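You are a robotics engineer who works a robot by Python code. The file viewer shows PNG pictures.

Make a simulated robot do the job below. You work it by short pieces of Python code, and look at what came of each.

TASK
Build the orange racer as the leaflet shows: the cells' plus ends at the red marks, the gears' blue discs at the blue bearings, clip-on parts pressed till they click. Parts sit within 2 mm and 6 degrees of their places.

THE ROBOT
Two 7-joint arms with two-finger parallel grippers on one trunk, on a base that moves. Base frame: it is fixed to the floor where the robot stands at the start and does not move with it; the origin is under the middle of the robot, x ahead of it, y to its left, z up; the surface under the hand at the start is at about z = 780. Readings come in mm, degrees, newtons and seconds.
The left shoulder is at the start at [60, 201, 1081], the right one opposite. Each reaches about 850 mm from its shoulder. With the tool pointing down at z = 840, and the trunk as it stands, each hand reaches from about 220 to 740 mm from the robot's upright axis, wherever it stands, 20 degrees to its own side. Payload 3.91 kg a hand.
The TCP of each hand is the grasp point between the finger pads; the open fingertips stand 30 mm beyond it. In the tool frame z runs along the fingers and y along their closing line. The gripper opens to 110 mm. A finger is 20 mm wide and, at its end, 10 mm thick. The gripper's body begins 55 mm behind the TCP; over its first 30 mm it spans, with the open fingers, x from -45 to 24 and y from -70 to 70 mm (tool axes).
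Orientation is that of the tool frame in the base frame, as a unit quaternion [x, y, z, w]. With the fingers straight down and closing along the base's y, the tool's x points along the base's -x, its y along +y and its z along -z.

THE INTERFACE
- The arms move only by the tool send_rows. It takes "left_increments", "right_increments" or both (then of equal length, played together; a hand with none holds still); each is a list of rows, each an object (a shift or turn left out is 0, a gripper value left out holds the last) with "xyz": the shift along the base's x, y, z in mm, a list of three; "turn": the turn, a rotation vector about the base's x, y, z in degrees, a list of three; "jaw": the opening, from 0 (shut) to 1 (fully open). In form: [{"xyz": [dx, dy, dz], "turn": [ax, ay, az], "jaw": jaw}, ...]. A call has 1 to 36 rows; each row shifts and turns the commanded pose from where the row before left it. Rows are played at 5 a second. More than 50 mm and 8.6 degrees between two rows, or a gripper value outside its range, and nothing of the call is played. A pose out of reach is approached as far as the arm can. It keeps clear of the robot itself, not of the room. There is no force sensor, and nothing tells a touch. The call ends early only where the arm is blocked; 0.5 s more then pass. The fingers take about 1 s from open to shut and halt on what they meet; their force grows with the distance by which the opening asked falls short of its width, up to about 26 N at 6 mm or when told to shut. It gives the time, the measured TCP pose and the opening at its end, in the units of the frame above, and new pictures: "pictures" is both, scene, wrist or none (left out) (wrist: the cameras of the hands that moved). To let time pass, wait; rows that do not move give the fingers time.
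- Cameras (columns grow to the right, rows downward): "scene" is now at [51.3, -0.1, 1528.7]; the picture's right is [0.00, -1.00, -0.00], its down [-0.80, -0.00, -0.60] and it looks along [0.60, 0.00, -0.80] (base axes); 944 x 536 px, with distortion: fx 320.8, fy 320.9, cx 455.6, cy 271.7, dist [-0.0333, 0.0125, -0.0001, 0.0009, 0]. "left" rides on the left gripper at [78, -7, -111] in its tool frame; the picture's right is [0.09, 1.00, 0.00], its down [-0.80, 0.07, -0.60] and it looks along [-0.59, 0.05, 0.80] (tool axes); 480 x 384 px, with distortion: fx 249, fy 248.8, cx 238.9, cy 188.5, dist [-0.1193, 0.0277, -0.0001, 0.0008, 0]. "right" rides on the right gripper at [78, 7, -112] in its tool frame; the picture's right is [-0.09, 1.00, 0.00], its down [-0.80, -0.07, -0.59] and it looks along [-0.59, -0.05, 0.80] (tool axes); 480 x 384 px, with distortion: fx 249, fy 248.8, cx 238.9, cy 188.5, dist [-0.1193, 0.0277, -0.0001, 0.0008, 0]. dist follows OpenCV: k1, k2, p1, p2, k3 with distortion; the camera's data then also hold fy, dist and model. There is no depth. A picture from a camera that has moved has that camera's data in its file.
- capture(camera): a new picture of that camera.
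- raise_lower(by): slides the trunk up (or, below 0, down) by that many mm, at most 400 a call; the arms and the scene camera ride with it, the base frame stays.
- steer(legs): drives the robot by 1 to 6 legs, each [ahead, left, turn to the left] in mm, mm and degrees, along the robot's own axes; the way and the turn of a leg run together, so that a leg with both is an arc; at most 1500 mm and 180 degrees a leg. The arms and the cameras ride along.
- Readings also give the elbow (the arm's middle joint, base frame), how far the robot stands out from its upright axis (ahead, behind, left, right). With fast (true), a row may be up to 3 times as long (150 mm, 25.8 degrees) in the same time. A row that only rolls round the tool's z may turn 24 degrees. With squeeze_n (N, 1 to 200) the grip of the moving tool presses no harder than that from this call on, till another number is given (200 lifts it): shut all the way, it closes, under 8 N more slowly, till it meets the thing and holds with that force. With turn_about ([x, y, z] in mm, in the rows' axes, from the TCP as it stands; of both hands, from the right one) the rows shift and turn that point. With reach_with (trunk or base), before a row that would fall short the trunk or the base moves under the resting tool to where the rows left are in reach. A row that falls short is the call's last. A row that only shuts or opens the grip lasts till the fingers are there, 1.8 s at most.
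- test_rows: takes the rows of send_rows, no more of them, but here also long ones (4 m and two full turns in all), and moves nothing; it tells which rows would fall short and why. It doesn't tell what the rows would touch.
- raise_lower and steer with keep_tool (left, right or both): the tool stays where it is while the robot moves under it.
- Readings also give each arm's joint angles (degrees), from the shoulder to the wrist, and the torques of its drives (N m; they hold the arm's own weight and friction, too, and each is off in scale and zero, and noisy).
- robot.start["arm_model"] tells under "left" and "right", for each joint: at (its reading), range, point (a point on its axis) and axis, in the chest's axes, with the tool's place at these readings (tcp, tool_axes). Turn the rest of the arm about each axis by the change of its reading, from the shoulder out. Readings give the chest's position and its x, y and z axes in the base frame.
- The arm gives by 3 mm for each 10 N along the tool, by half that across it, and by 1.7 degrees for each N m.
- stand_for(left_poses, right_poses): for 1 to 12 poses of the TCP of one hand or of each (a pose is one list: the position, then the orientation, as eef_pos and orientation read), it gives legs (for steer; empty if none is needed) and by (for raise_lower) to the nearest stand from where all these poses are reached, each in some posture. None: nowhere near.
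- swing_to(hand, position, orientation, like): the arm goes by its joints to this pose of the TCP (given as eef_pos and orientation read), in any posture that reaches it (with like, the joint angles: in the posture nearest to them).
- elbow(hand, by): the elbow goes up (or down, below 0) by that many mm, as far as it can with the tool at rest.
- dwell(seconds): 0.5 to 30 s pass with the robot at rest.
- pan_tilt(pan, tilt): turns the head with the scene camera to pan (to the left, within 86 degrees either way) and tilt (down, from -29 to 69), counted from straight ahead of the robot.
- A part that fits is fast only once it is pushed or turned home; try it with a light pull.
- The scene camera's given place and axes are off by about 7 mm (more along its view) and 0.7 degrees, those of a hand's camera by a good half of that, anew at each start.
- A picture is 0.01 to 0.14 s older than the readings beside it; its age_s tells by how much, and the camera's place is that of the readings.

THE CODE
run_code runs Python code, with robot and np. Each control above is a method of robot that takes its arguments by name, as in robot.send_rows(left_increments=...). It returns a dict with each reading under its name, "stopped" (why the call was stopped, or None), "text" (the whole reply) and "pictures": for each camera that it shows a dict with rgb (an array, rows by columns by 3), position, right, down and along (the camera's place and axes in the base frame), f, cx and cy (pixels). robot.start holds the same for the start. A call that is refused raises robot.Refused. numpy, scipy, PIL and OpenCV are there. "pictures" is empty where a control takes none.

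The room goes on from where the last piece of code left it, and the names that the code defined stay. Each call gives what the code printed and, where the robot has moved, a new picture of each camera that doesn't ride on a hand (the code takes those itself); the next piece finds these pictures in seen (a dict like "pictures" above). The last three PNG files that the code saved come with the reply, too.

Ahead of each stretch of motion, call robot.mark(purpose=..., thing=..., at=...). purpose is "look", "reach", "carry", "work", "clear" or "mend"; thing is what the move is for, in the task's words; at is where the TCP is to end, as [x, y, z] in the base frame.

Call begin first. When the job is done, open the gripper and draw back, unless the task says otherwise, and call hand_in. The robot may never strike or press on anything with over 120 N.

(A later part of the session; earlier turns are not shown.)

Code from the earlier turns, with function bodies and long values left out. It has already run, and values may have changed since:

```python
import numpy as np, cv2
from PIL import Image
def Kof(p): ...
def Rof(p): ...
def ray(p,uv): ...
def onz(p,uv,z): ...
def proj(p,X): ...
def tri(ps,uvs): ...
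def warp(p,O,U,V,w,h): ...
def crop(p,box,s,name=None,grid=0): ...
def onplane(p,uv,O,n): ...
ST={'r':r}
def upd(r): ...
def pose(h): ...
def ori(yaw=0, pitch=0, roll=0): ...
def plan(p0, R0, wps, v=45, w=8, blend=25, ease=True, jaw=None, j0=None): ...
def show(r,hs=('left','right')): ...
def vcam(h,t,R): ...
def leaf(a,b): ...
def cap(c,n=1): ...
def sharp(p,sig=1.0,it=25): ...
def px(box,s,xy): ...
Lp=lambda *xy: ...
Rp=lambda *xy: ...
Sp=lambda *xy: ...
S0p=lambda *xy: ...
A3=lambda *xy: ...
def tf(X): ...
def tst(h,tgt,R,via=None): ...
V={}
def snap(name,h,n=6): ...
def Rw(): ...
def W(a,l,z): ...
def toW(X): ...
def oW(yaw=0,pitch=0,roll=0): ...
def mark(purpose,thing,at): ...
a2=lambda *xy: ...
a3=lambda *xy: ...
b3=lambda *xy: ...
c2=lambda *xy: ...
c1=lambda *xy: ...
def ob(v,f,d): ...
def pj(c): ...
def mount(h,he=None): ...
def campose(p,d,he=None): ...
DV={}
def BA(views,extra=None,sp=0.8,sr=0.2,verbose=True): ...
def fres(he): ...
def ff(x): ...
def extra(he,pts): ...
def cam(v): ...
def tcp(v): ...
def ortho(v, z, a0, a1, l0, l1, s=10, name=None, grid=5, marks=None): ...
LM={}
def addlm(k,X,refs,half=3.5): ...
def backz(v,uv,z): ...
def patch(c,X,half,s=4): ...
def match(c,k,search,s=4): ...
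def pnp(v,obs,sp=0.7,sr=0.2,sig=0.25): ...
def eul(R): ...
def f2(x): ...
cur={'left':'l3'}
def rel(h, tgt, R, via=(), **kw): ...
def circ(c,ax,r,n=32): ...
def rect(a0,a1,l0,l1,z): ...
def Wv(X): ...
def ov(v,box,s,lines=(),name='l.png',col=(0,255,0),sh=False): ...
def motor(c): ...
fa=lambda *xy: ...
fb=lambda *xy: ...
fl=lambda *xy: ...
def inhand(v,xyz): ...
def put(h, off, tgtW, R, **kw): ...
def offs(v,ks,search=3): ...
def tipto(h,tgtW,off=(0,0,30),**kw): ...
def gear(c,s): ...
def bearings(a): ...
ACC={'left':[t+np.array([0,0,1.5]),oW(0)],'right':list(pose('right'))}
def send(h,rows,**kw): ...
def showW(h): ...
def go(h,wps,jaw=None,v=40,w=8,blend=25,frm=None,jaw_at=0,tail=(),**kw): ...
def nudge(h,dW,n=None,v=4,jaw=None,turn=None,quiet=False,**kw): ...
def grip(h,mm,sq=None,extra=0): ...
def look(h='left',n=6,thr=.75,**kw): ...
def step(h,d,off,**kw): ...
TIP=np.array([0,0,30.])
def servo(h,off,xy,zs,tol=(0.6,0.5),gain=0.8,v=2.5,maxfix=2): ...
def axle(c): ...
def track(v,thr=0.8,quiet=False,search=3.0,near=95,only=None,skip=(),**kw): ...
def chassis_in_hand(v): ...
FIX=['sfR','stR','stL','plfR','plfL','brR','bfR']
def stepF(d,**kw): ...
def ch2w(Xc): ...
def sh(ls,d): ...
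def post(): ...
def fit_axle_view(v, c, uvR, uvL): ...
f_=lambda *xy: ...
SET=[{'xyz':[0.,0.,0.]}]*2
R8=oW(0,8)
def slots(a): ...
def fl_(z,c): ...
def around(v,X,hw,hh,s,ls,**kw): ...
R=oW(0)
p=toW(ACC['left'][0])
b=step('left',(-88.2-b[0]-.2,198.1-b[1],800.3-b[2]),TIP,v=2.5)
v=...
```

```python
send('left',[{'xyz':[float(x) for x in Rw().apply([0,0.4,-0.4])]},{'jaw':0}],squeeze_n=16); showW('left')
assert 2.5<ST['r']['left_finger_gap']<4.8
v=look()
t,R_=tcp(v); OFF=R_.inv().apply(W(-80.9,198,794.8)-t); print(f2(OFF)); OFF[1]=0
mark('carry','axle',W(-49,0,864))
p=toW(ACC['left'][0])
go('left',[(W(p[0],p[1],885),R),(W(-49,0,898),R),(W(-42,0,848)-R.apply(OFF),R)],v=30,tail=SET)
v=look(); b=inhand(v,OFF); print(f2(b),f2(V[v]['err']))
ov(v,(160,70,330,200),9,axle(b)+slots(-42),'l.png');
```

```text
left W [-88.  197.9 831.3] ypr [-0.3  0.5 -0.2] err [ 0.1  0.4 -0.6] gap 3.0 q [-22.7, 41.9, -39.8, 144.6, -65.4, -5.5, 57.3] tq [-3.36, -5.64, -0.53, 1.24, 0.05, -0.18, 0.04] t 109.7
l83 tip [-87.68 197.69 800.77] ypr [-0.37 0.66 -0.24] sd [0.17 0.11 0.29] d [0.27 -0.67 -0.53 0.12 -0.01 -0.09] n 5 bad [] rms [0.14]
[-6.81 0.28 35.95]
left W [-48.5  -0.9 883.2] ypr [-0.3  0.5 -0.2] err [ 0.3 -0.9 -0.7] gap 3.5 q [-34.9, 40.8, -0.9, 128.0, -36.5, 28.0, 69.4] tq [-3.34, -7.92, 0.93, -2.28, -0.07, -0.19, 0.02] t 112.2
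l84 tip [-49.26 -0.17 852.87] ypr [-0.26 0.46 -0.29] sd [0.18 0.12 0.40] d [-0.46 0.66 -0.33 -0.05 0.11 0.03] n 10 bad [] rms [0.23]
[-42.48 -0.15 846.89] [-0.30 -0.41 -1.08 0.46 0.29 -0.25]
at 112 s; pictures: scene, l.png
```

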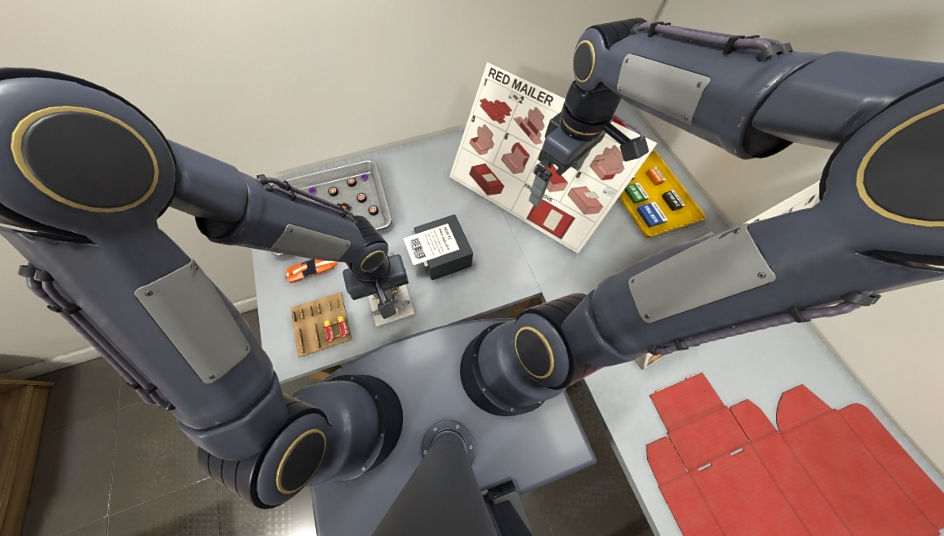

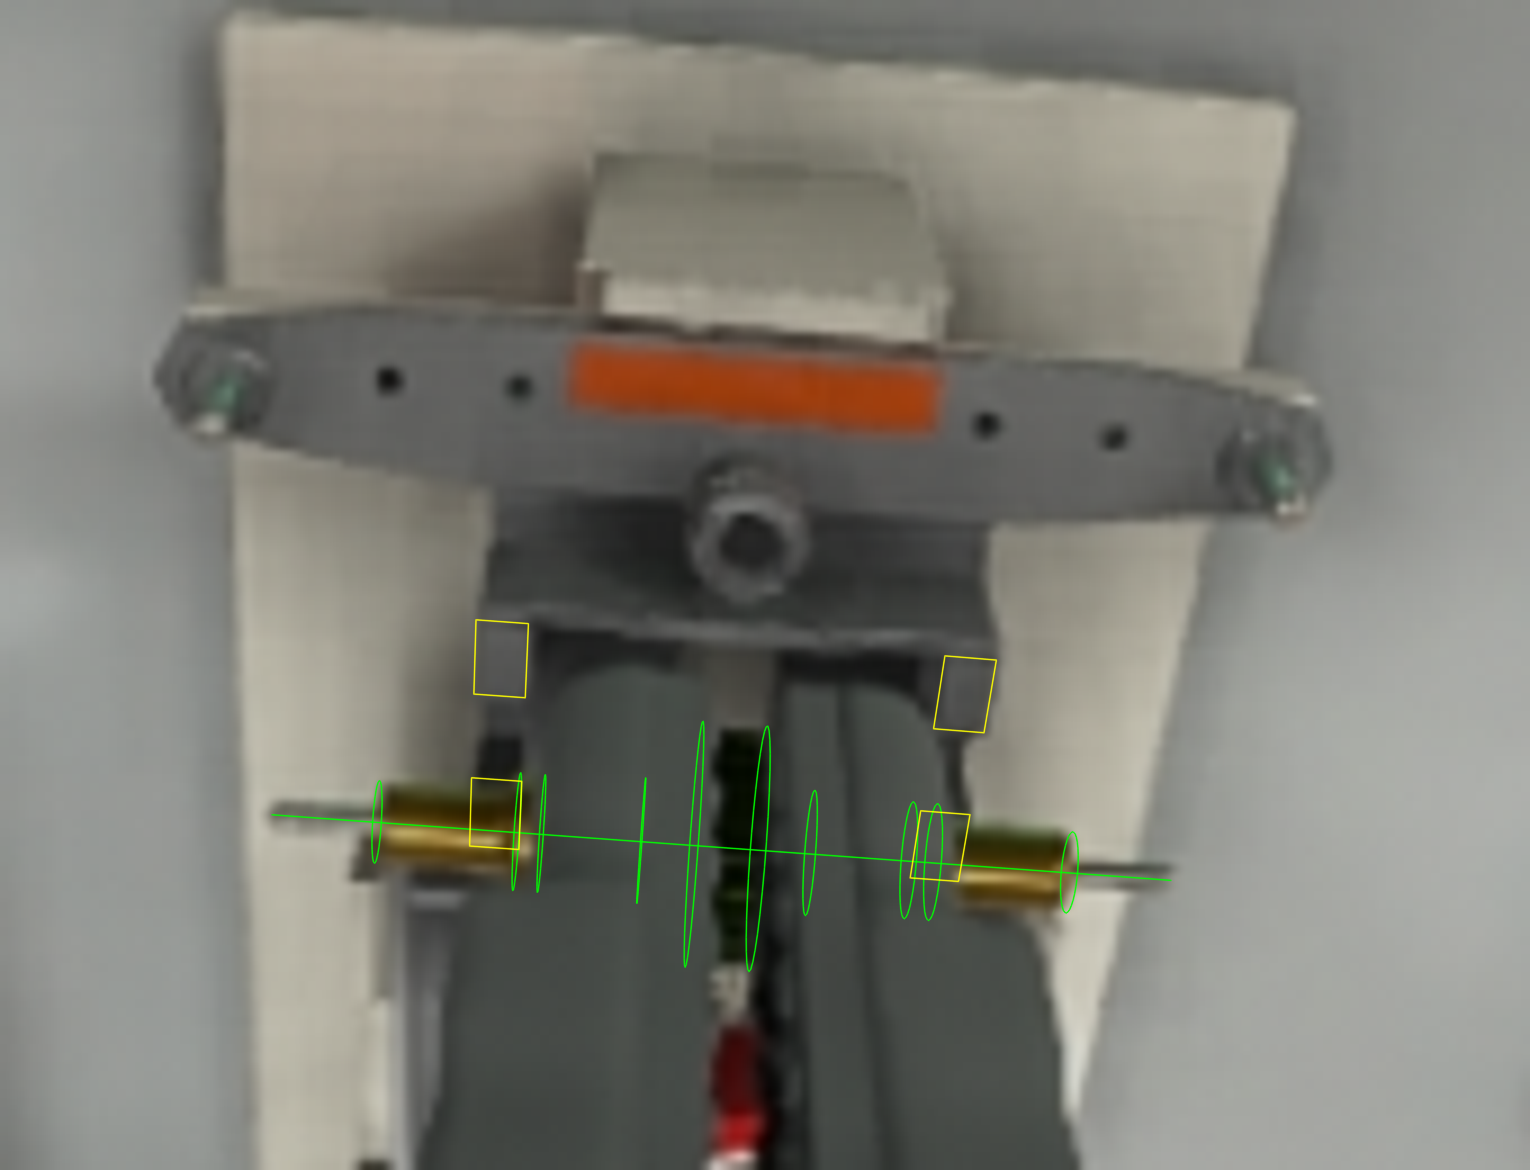

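```python
OFF=np.array([-6.7,0.15,35.95]); R5=oW(0,-5)
go('left',[(W(-41.6,0.3,839)-R5.apply(OFF),R5)],v=2.5,w=1.4)
v=look(); b=inhand(v,OFF); print(f2(b),f2(V[v]['err']))
b=servo('left',OFF,(-41.9,0),[835.3,832],tol=(0.6,0.5),gain=0.7,v=1.7)
```

```text
left W [-44.8   0.6 873.6] ypr [-0.3  0.4 -5. ] err [ 0.3  0.4 -1.8] gap 3.5 q [-28.8, 43.2, 2.7, 124.8, -33.0, 31.5, 63.3] tq [-3.05, -7.61, 1.38, -2.73, 0.08, 0.05, -0.01] t 113.6
l85 tip [-47.59 0.33 843.96] ypr [-0.35 0.31 -5.03] sd [0.14 0.10 0.40] d [-0.26 -0.36 0.24 -0.10 0.11 -0.03] n 9 bad [] rms [0.17]
[-41.44 0.48 837.44] [0.18 0.00 -1.56 0.31 0.03 -0.35]
l86 cmd [-0.32 -0.33 -2.14] got [-0.51 -1.13 -1.55] now [-41.94 -0.66 835.90] ypr [-0.25 0.32 -4.97] n 11 err [-0.04 -0.81 -0.96] gap 3.5 tq [-3.6, -8.06, 1.03, -2.66, -0.02, -0.15, 0.05]
l87 cmd [0.03 0.46 -0.30] got [0.13 -0.05 0.12] now [-41.82 -0.71 836.01] ypr [-0.26 0.29 -5.02] n 11 err [0.09 -1.31 -0.54] gap 3.5 tq [-3.18, -8.52, 1.11, -2.41, 0.03, -0.07, 0.01]
l88 cmd [-0.06 0.50 -0.30] got [-0.69 0.89 -0.82] now [-42.51 0.18 835.20] ypr [-0.31 0.37 -5.11] n 10 err [-0.49 -0.97 -1.06] gap 3.5 tq [-3.32, -8.5, 0.98, -2.45, -0.03, -0.13, 0.07]
not aligned
at 115 s; pictures: scene
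```

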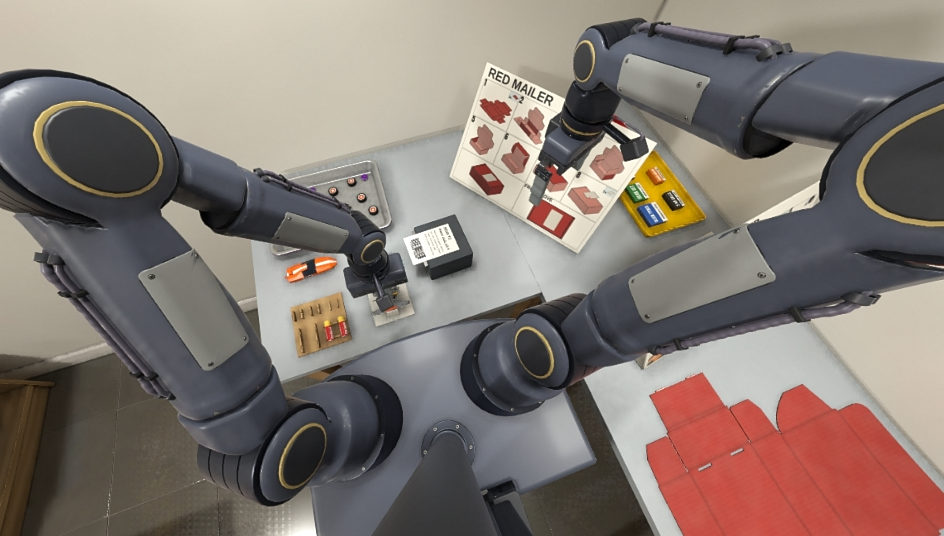

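```python
b=step('left',(0.35,-0.15,-3.8),OFF,v=1.4)
if b[2]<832.6:
    b=step('left',(0,-b[1]*.5,825.5-b[2]),OFF,v=1.7)
ov(cur['left'],(160,80,330,190),8,axle(b)+slots(-42),'l.png');
```

```text
l89 cmd [0.35 -0.15 -3.80] got [0.73 0.06 -2.51] now [-41.78 0.24 832.68] ypr [-0.51 0.32 -4.94] n 9 err [-0.22 -0.71 0.22] gap 3.5 tq [-3.44, -7.91, 1.02, -2.6, 0.0, -0.12, 0.05]
at 116 s; pictures: scene, l.png
```

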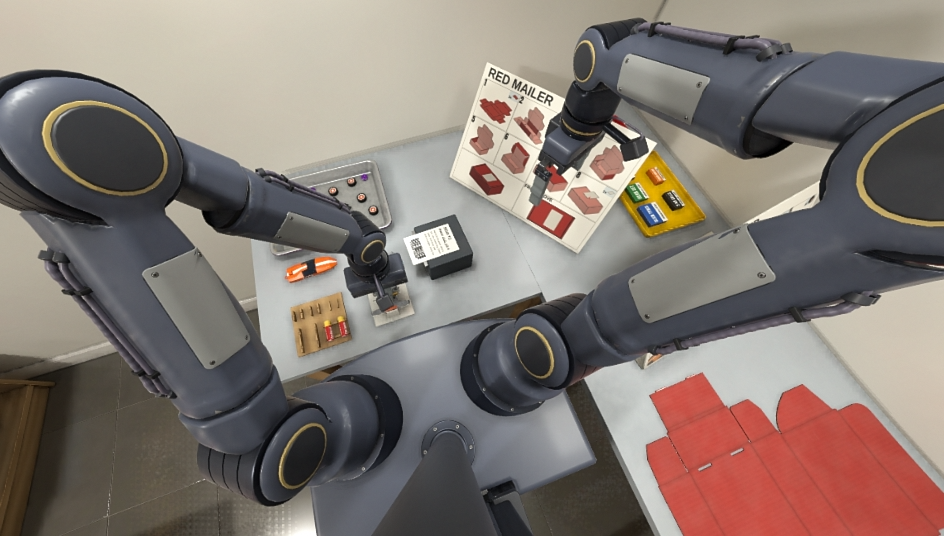

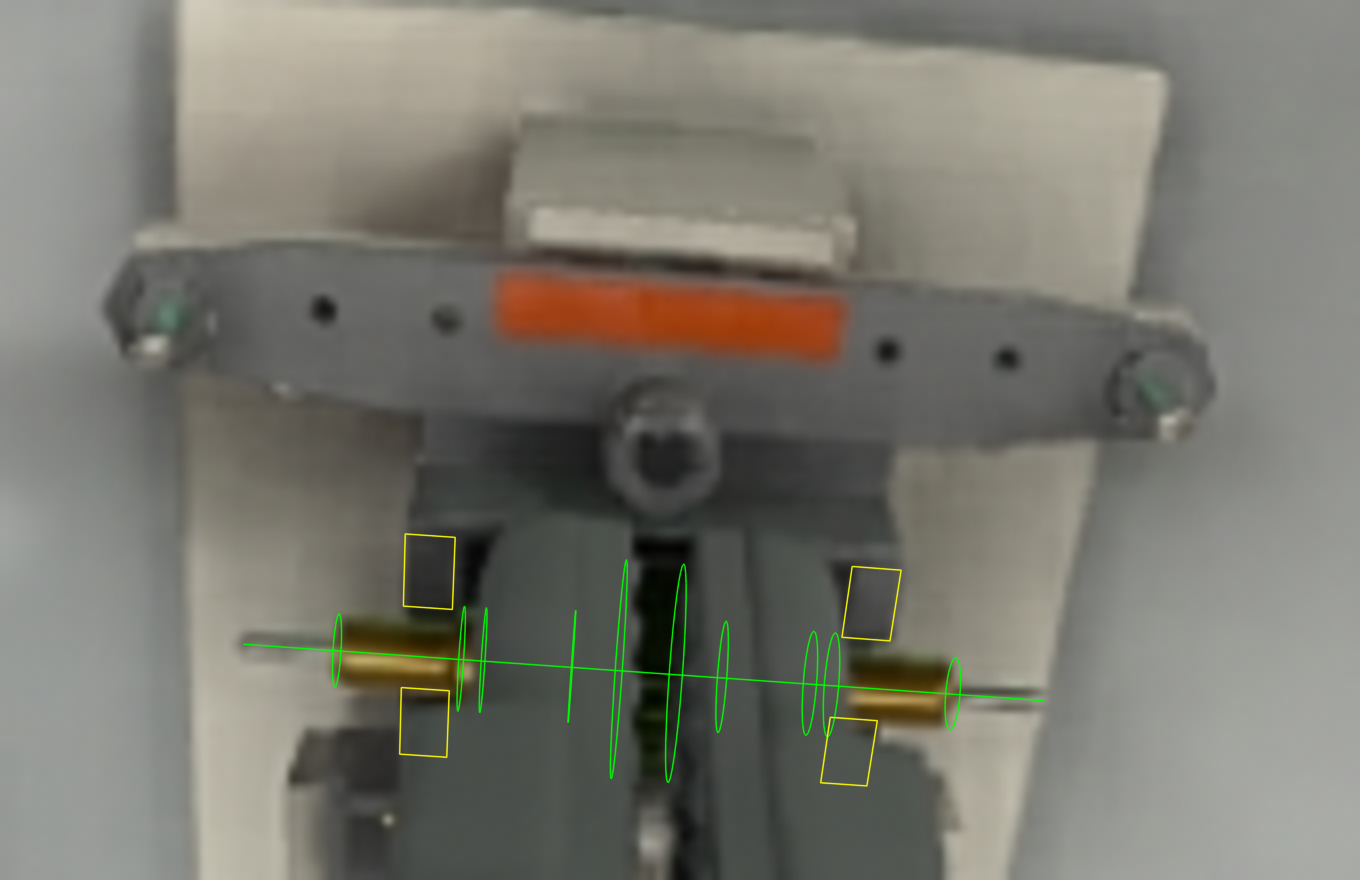

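```python
b=step('left',(-0.1,-0.1,-6.3),OFF,v=1.6)
if b[2]<828.5:
    mark('work','axle',W(-45,0,863))
    b=step('left',(0,0,-4.5),OFF,v=1.5); va=cur['left']
    e=V[va]['err'][2]
    b=step('left',(0,0,e+1+2.8),OFF,v=3)
    print(ST['r']['left_eef_pos'],f2(DV[cur['left']])); offs(cur['left'],FIX)
    A=np.hstack([np.array(crop(V[x],(170,70,330,190),5)) for x in [va,cur['left']]]);Image.fromarray(A).save('l.png')
```

```text
l90 cmd [-0.10 -0.10 -6.30] got [-0.08 0.31 -4.87] now [-41.86 0.55 827.81] ypr [-0.51 0.19 -4.86] n 9 err [-0.25 -0.22 1.64] gap 3.5 tq [-2.6, -6.34, 0.0, -2.12, -0.06, -0.13, -0.01]
l91 cmd [0.00 0.00 -4.50] got [0.05 -0.01 -0.22] now [-41.81 0.54 827.58] ypr [-0.49 0.29 -4.76] n 9 err [-0.27 -0.28 5.91] gap 3.5 tq [-2.39, -3.6, -0.32, 0.16, -0.16, -0.53, 0.09]
l92 cmd [0.00 0.00 9.71] got [-0.05 0.06 3.26] now [-41.86 0.61 830.84] ypr [-0.13 0.47 -5.02] n 10 err [-0.15 -0.36 -0.53] gap 3.5 tq [-2.79, -8.03, 1.3, -2.88, 0.1, 0.05, 0.0]
[420.2, -97.1, 866.9] [-0.26 -0.61 0.34 0.05 0.04 0.07]
l92 stR [-0.15 -0.31]; stL [-1.74 0.80]; plfL [0.03 -0.15]; brR [0.02 0.11]; bfR [-0.72 -0.25]
at 119 s; pictures: scene, l.png
```

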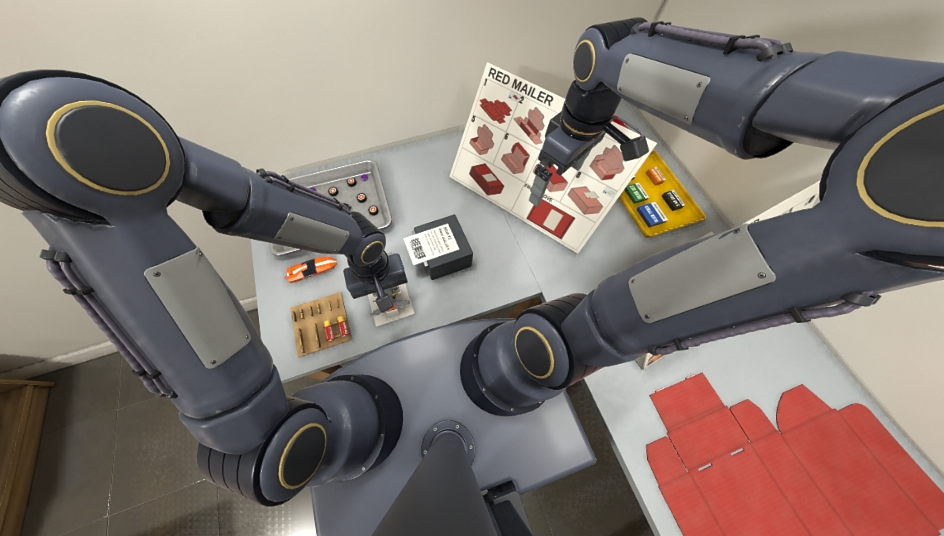

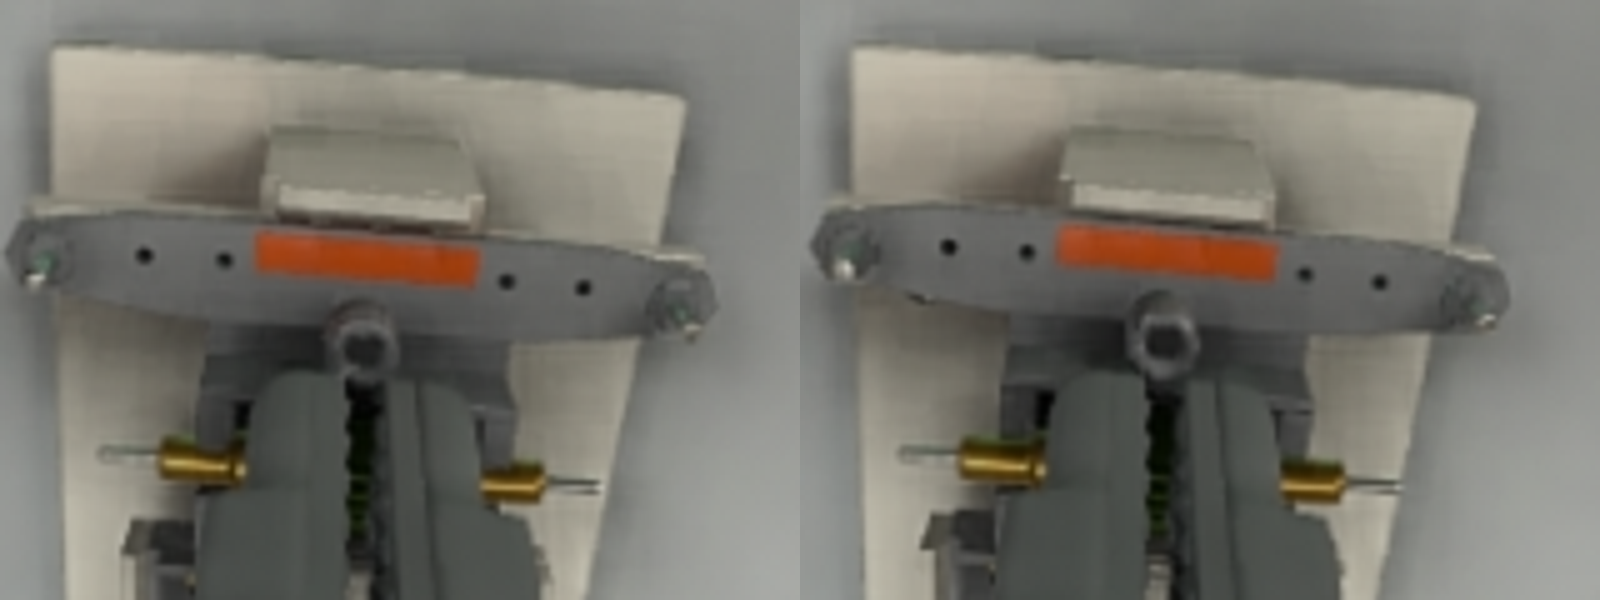

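```python
ls=[(rect(-53.6,-52.2,-19.8,19.8,831.7),(255,255,0)),(rect(-53.6,-52.2,-10,10,833.5),(0,255,0))]
ims=[np.hstack([around(v,(-53,0,831),42,14,11,ls),around(v,(-53,0,831),42,14,11,[],sh=True)]) for v in ['l34','l57','l40','l62','l2']]
Image.fromarray(np.vstack(ims)).save('l.png')
```

```text
at 119 s; pictures: l.png
```

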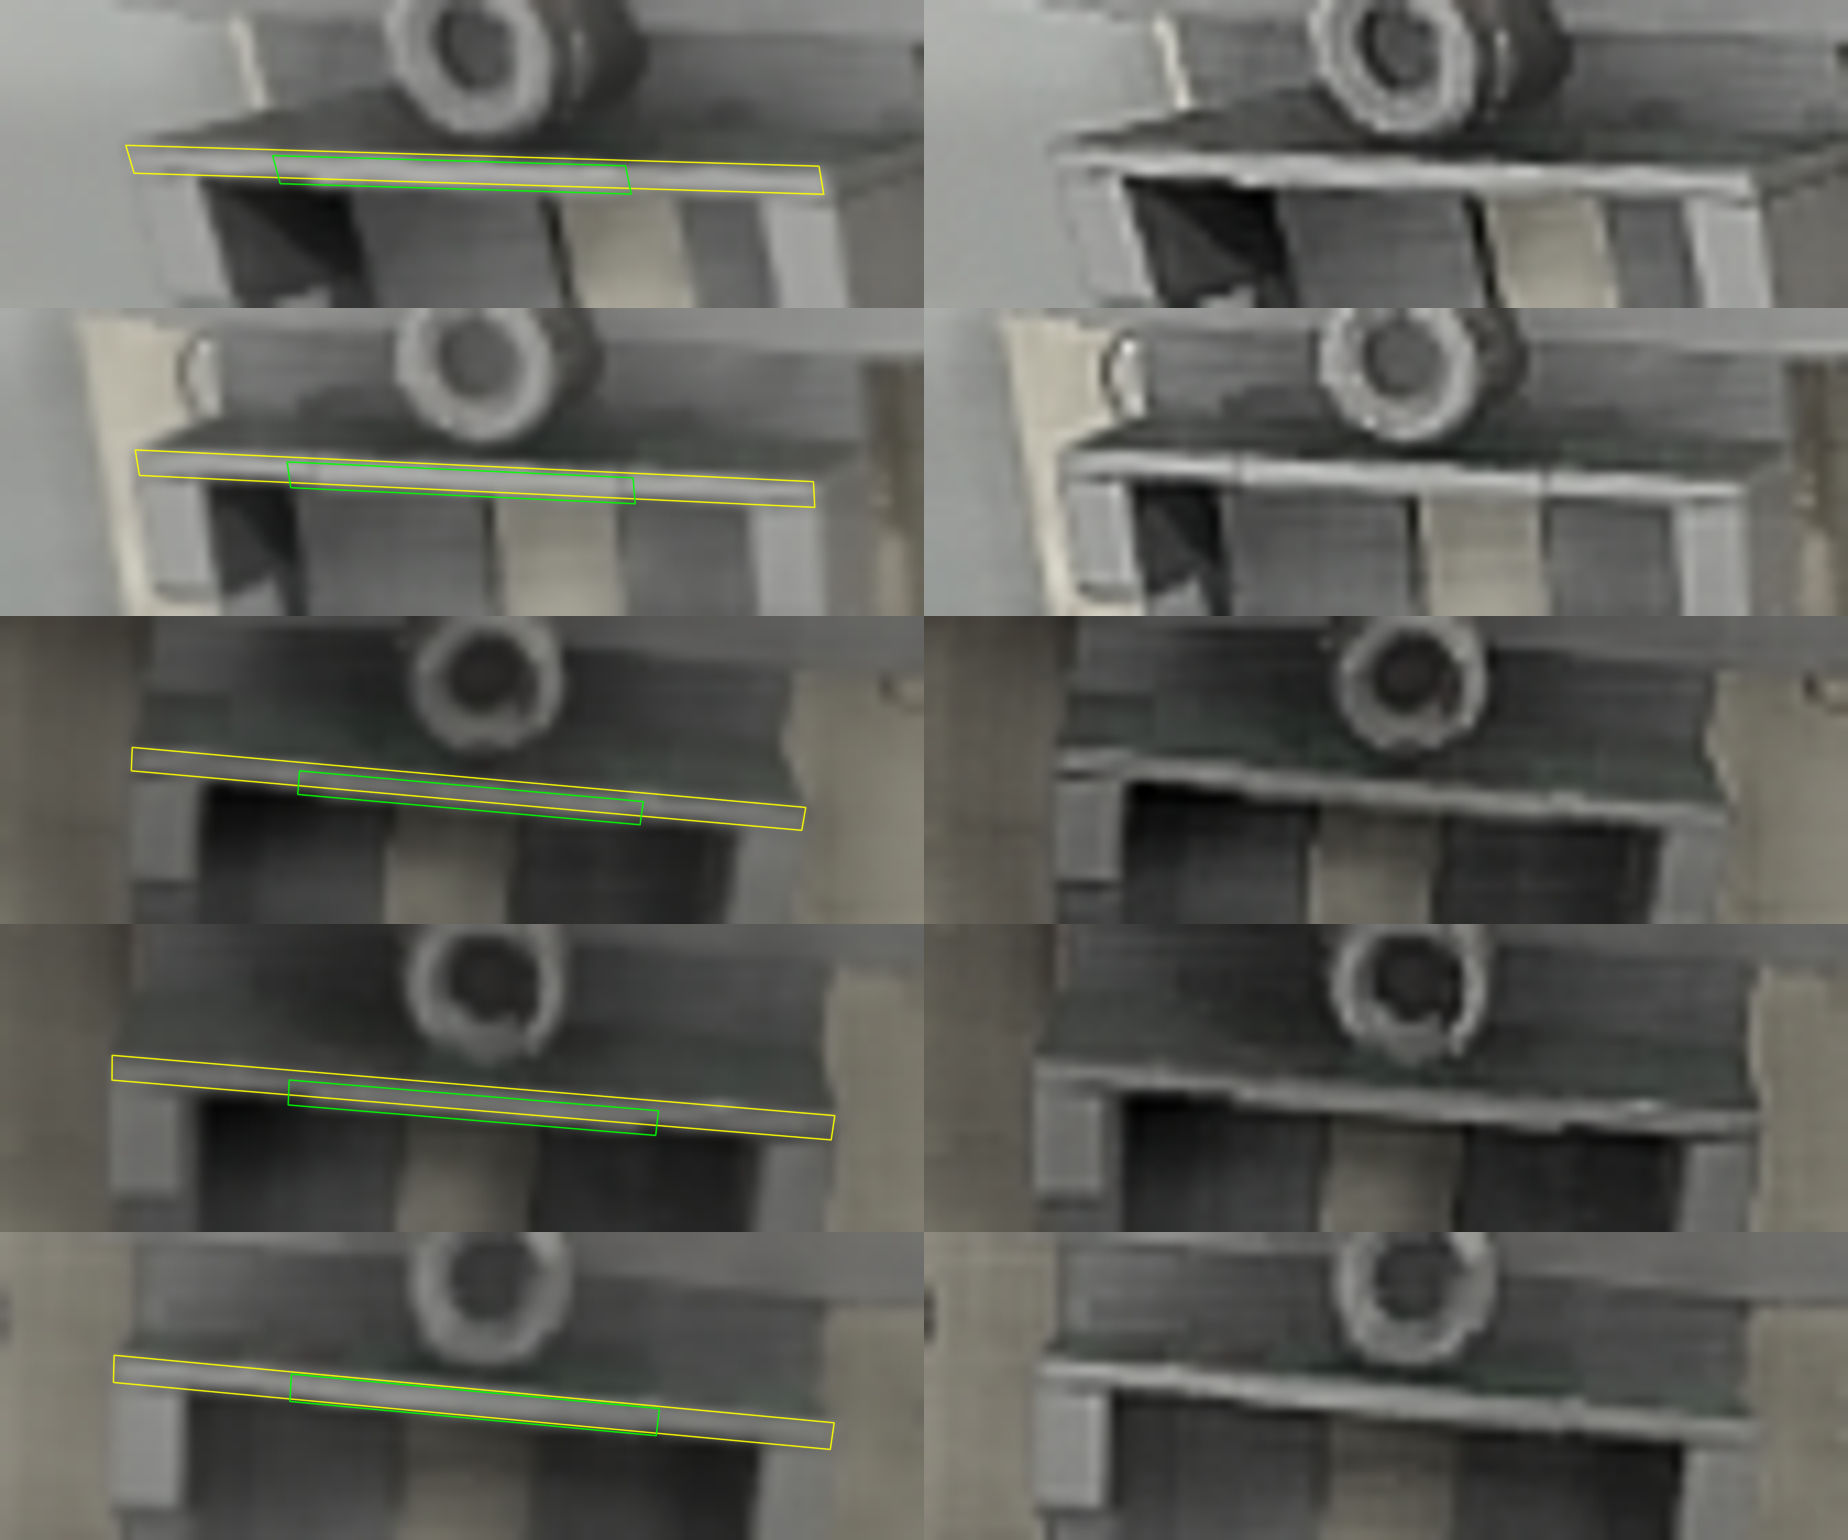

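```python
b=step('left',(0,-0.3,-11.5),OFF,v=2); va=cur['left']
e=V[va]['err'][2]
b=step('left',(0,0,e+0.5+2.3),OFF,v=3)
print(ST['r']['left_eef_pos'],f2(DV[cur['left']]))
A=np.hstack([np.array(crop(V[x],(170,70,330,190),5)) for x in [va,cur['left']]]);Image.fromarray(A).save('l.png')
```

```text
l93 cmd [0.00 -0.30 -11.50] got [-0.07 -0.01 -2.96] now [-41.92 0.60 827.88] ypr [-0.26 0.46 -4.94] n 9 err [-0.26 -0.06 8.01] gap 3.5 tq [-2.86, -3.17, 0.72, -0.78, 0.08, -1.59, 0.1]
l94 cmd [0.00 0.00 10.81] got [-0.51 -0.35 2.72] now [-42.43 0.25 830.60] ypr [-0.20 0.36 -4.99] n 8 err [-0.74 -0.34 -0.08] gap 3.5 tq [-3.2, -8.23, 1.21, -2.32, 0.1, 0.06, 0.01]
[419.0, -98.4, 866.9] [0.29 0.62 0.10 -0.07 0.06 0.01]
at 121 s; pictures: scene, l.png
```

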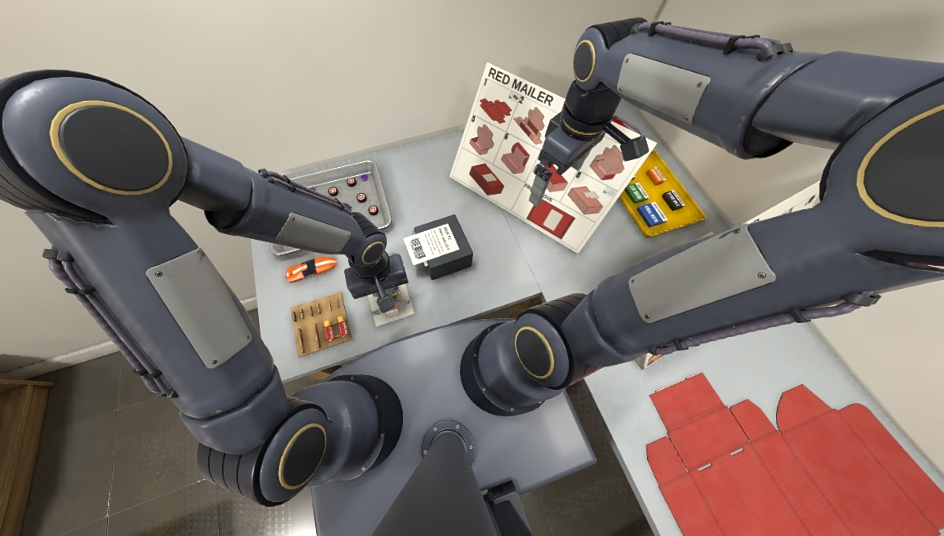

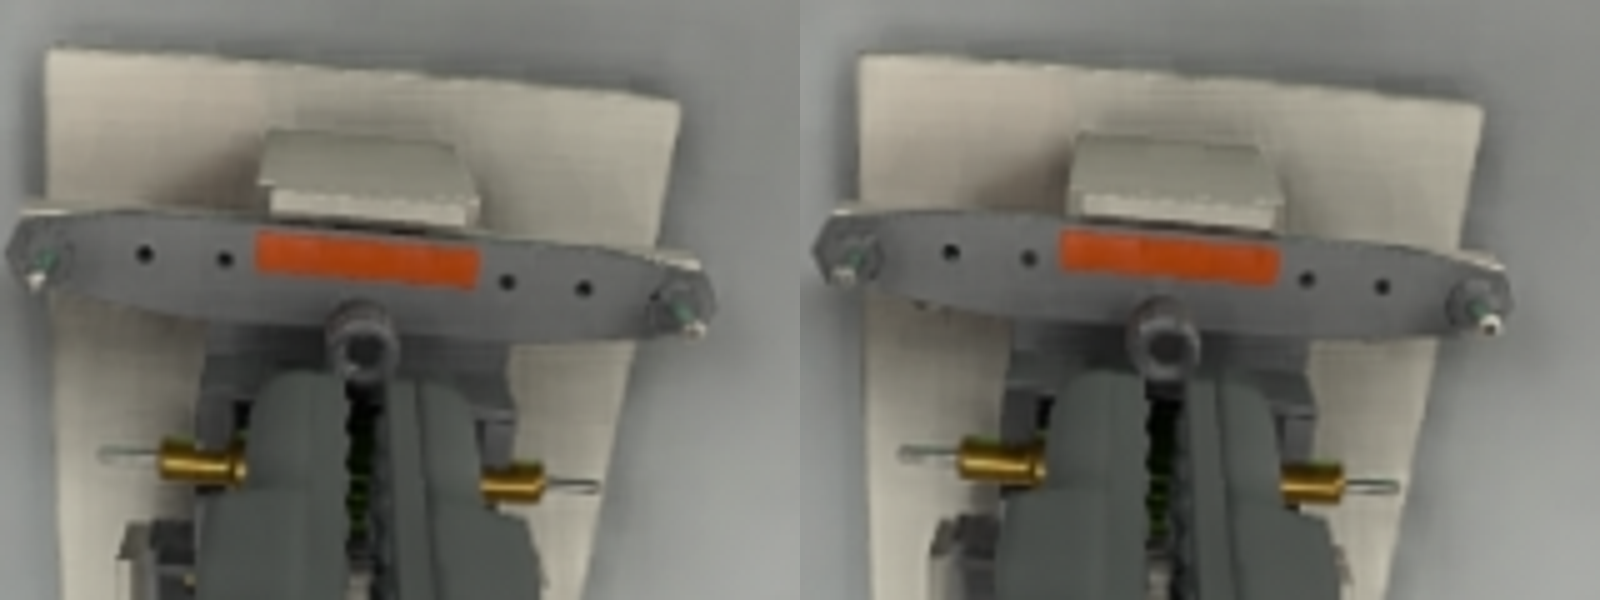

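```python
b=step('left',(0.3,-0.1,-3.4),OFF,v=1.8); va=cur['left']
mark('clear','axle',W(-45,0,900))
send('left',[{'xyz':[0,0,0.5]},{'jaw':9/110}]); showW('left')
v=look()
ls=axle((-41.9,0.3,827.8))
Image.fromarray(np.vstack([ov(x,(170,135,320,185),11,ls[:1],None) for x in [va,v]])).save('l.png')
```

```text
l95 cmd [0.30 -0.10 -3.40] got [0.50 0.60 -2.74] now [-41.94 0.84 827.87] ypr [-0.14 0.28 -5.12] n 9 err [-0.46 0.40 0.60] gap 3.5 tq [-3.87, -6.73, 1.0, -1.77, 0.02, -0.49, 0.1]
left W [-43.7   0.6 864.5] ypr [-0.2  0.4 -5.1] err [1.3 0.4 0.3] gap 9.2 q [-28.2, 45.0, 2.7, 124.6, -34.8, 30.2, 64.8] tq [-3.3, -6.9, 0.9, -1.99, 0.02, -0.27, 0.07] t 122.7
l96 tip [-48.19 -0.51 834.54] ypr [0.00 0.42 -5.21] sd [0.13 0.08 0.39] d [-2.12 -0.63 -0.08 0.04 0.13 0.21] n 9 bad [] rms [0.25]
at 123 s; pictures: scene, l.png
```

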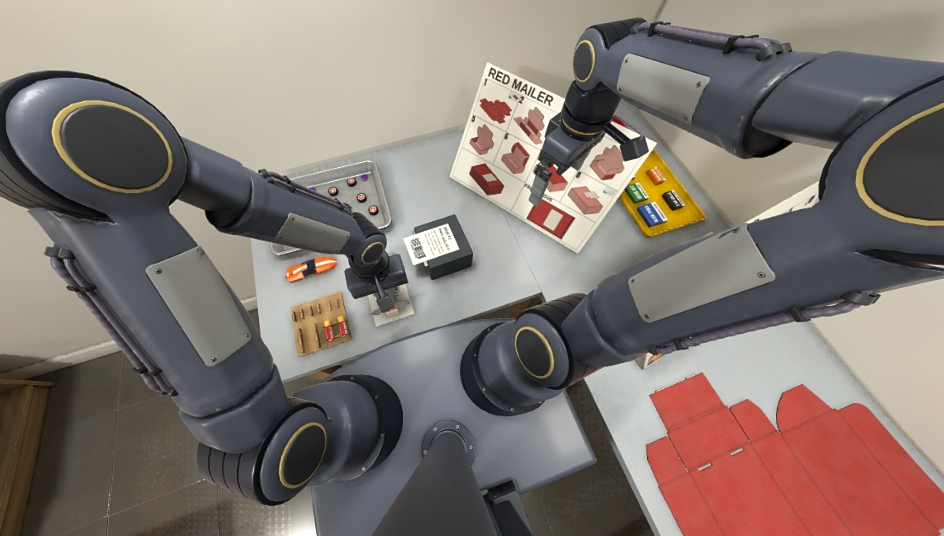

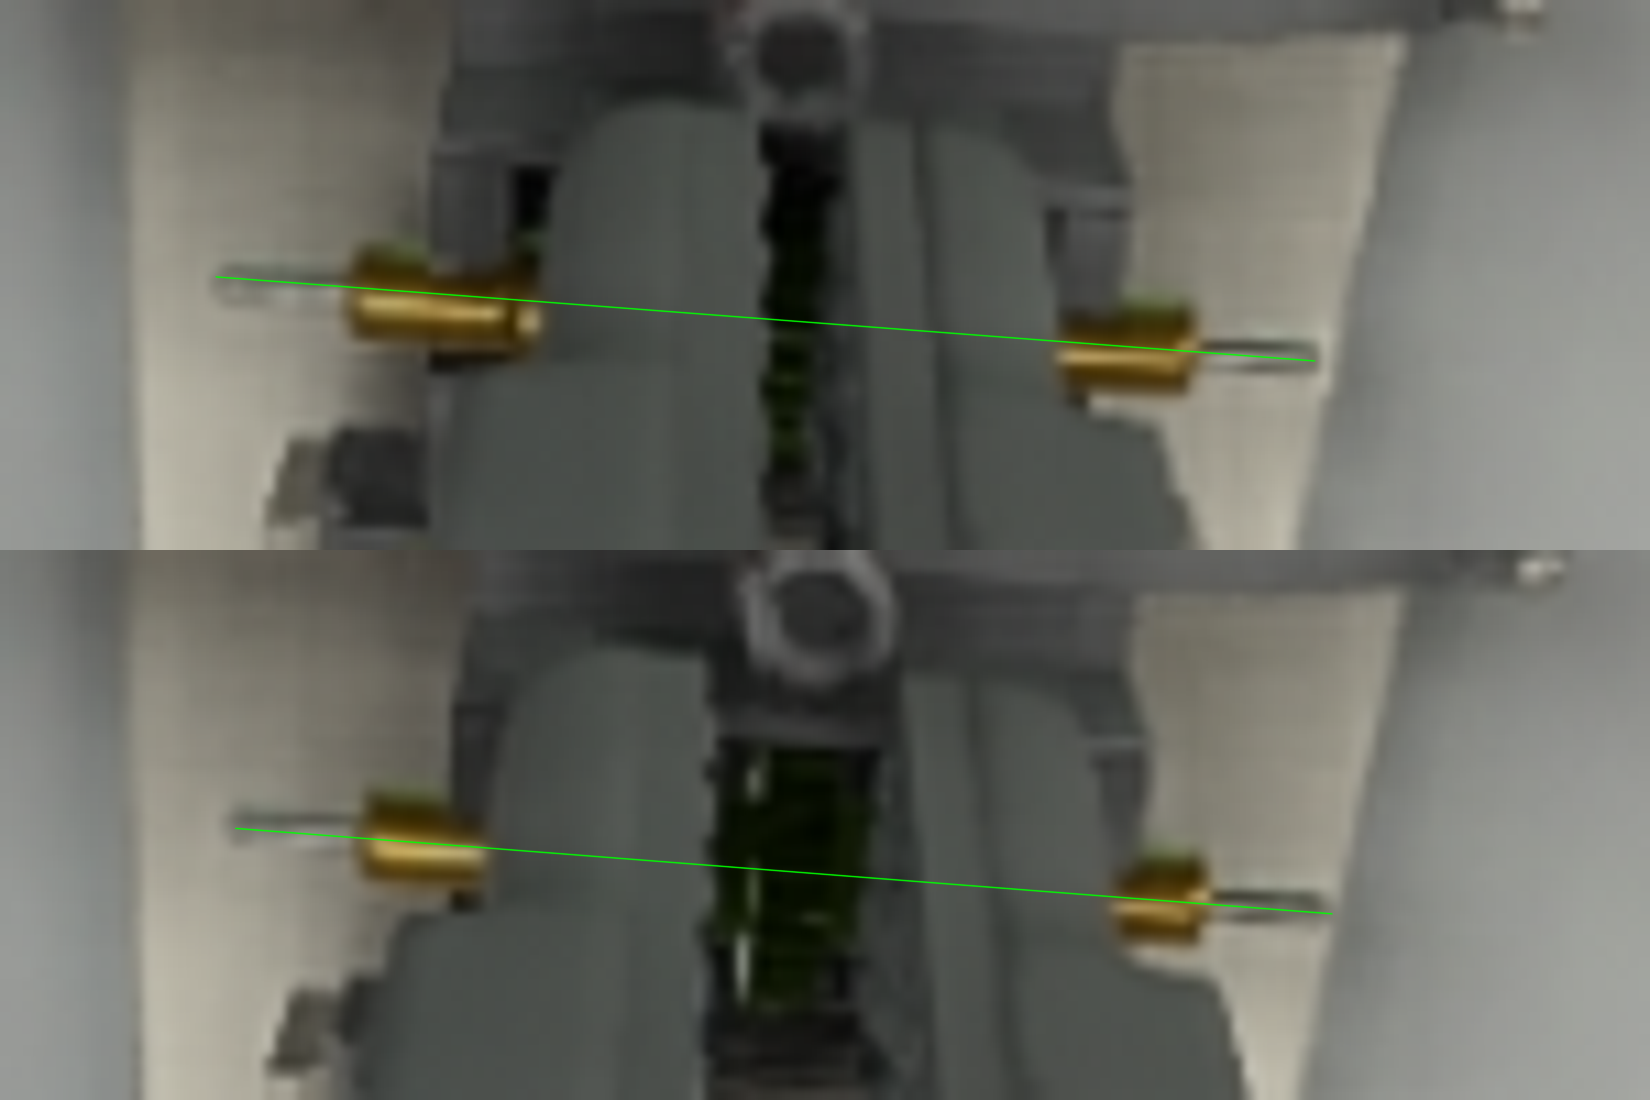

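```python
mark('work','axle',W(-45,0,866))
send('left',[{'xyz':[0,0,3.5]},{'xyz':[0,0,3.5]},{'jaw':0}],squeeze_n=16); showW('left')
assert ST['r']['left_finger_gap']<1.2
v=look()
b=step('left',(0,0,-5.5),TIP,v=1.9)
b=step('left',(0,0,-4.5),TIP,v=1.6)
ov(cur['left'],(170,135,320,185),11,axle((-41.9,0.3,827.2))[:1],'l.png');
```

```text
left W [-46.3   0.8 871. ] ypr [-0.3  0.5 -5.2] err [-1.4  0.7 -0.2] gap 0.0 q [-28.1, 43.9, 3.3, 124.6, -34.1, 31.5, 64.2] tq [-3.7, -7.93, 1.33, -2.75, 0.06, 0.05, 0.07] t 124.1
l97 tip [-48.03 -0.26 841.39] ypr [-0.13 0.51 -5.14] sd [0.14 0.10 0.40] d [0.47 -1.58 0.26 -0.02 -0.05 0.19] n 9 bad [] rms [0.21]
l98 cmd [0.00 0.00 -5.50] got [0.08 0.77 -4.15] now [-47.95 0.51 837.24] ypr [-0.04 0.51 -5.25] n 9 err [-0.26 0.11 1.44] gap 0.0 tq [-3.5, -6.35, 0.87, -1.52, 0.0, -0.45, 0.08]
l99 cmd [0.00 0.00 -4.50] got [0.88 -0.19 -0.22] now [-47.06 0.32 837.02] ypr [-0.15 0.60 -5.00] n 9 err [0.49 -0.12 5.73] gap 0.0 tq [-2.81, -3.9, 0.18, -1.13, -0.04, -0.97, 0.05]
at 126 s; pictures: scene, l.png
```

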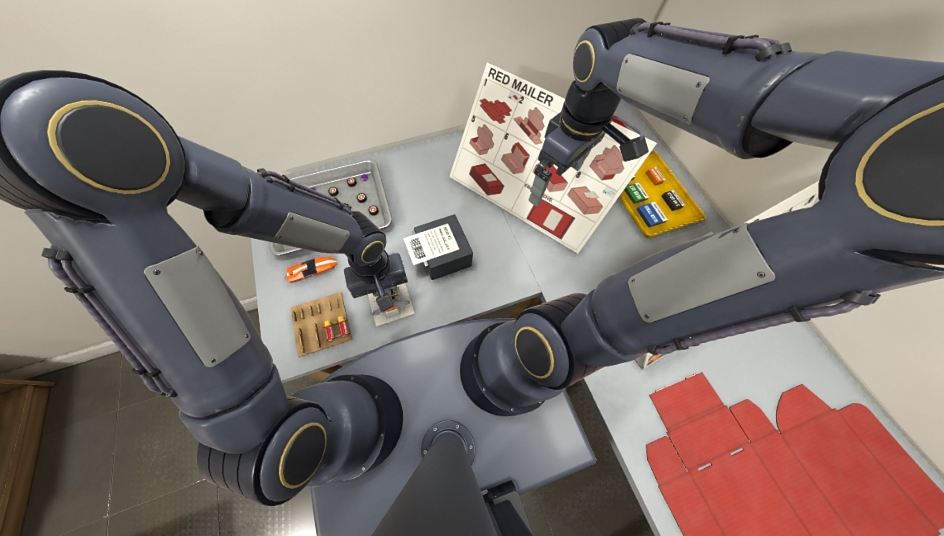

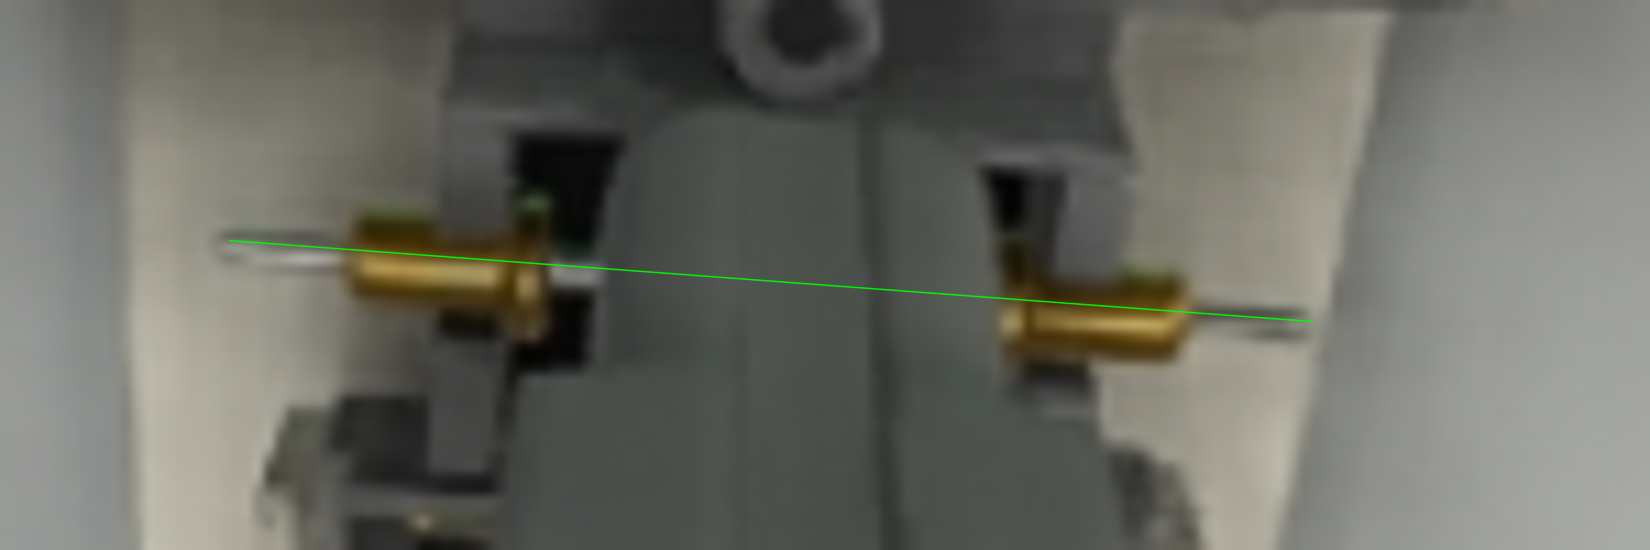

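```python
dz=lambda z,a=0,l=0:{'xyz':[float(x) for x in Rw().apply([a,l,z])]}
send('left',[dz(3.5),dz(3.5,-0.3),{'jaw':9/110},dz(-2),dz(-1.6),{'jaw':0}]); showW('left')
va=look()
b=step('left',(0,0,2.8),TIP,v=1.5)
print(f2(DV[cur['left']]))
Image.fromarray(np.vstack([ov(x,(170,100,320,185),9,axle((-41.9,0.3,827.2))[:1],None) for x in [va,cur['left']]])).save('l.png')
```

```text
left W [-45.8   1.5 864.6] ypr [-0.2  0.4 -5.2] err [-0.6  1.4  0. ] gap 3.3 q [-28.3, 45.0, 2.6, 124.5, -34.5, 30.3, 64.5] tq [-3.7, -7.98, 1.25, -1.88, 0.03, -0.22, 0.07] t 128.4
l100 tip [-48.35 -0.24 834.91] ypr [-0.13 0.38 -5.18] sd [0.12 0.08 0.37] d [-0.50 -1.90 0.19 -0.02 0.00 0.08] n 10 bad [] rms [0.19]
l101 cmd [0.00 0.00 2.80] got [0.12 0.10 2.87] now [-48.23 -0.14 837.78] ypr [-0.14 0.32 -5.17] n 10 err [-0.29 -0.44 0.29] gap 3.3 tq [-3.58, -8.2, 1.36, -2.26, 0.05, 0.01, 0.04]
[0.45 -1.81 0.16 -0.07 0.01 0.18]
at 129 s; pictures: scene, l.png
```

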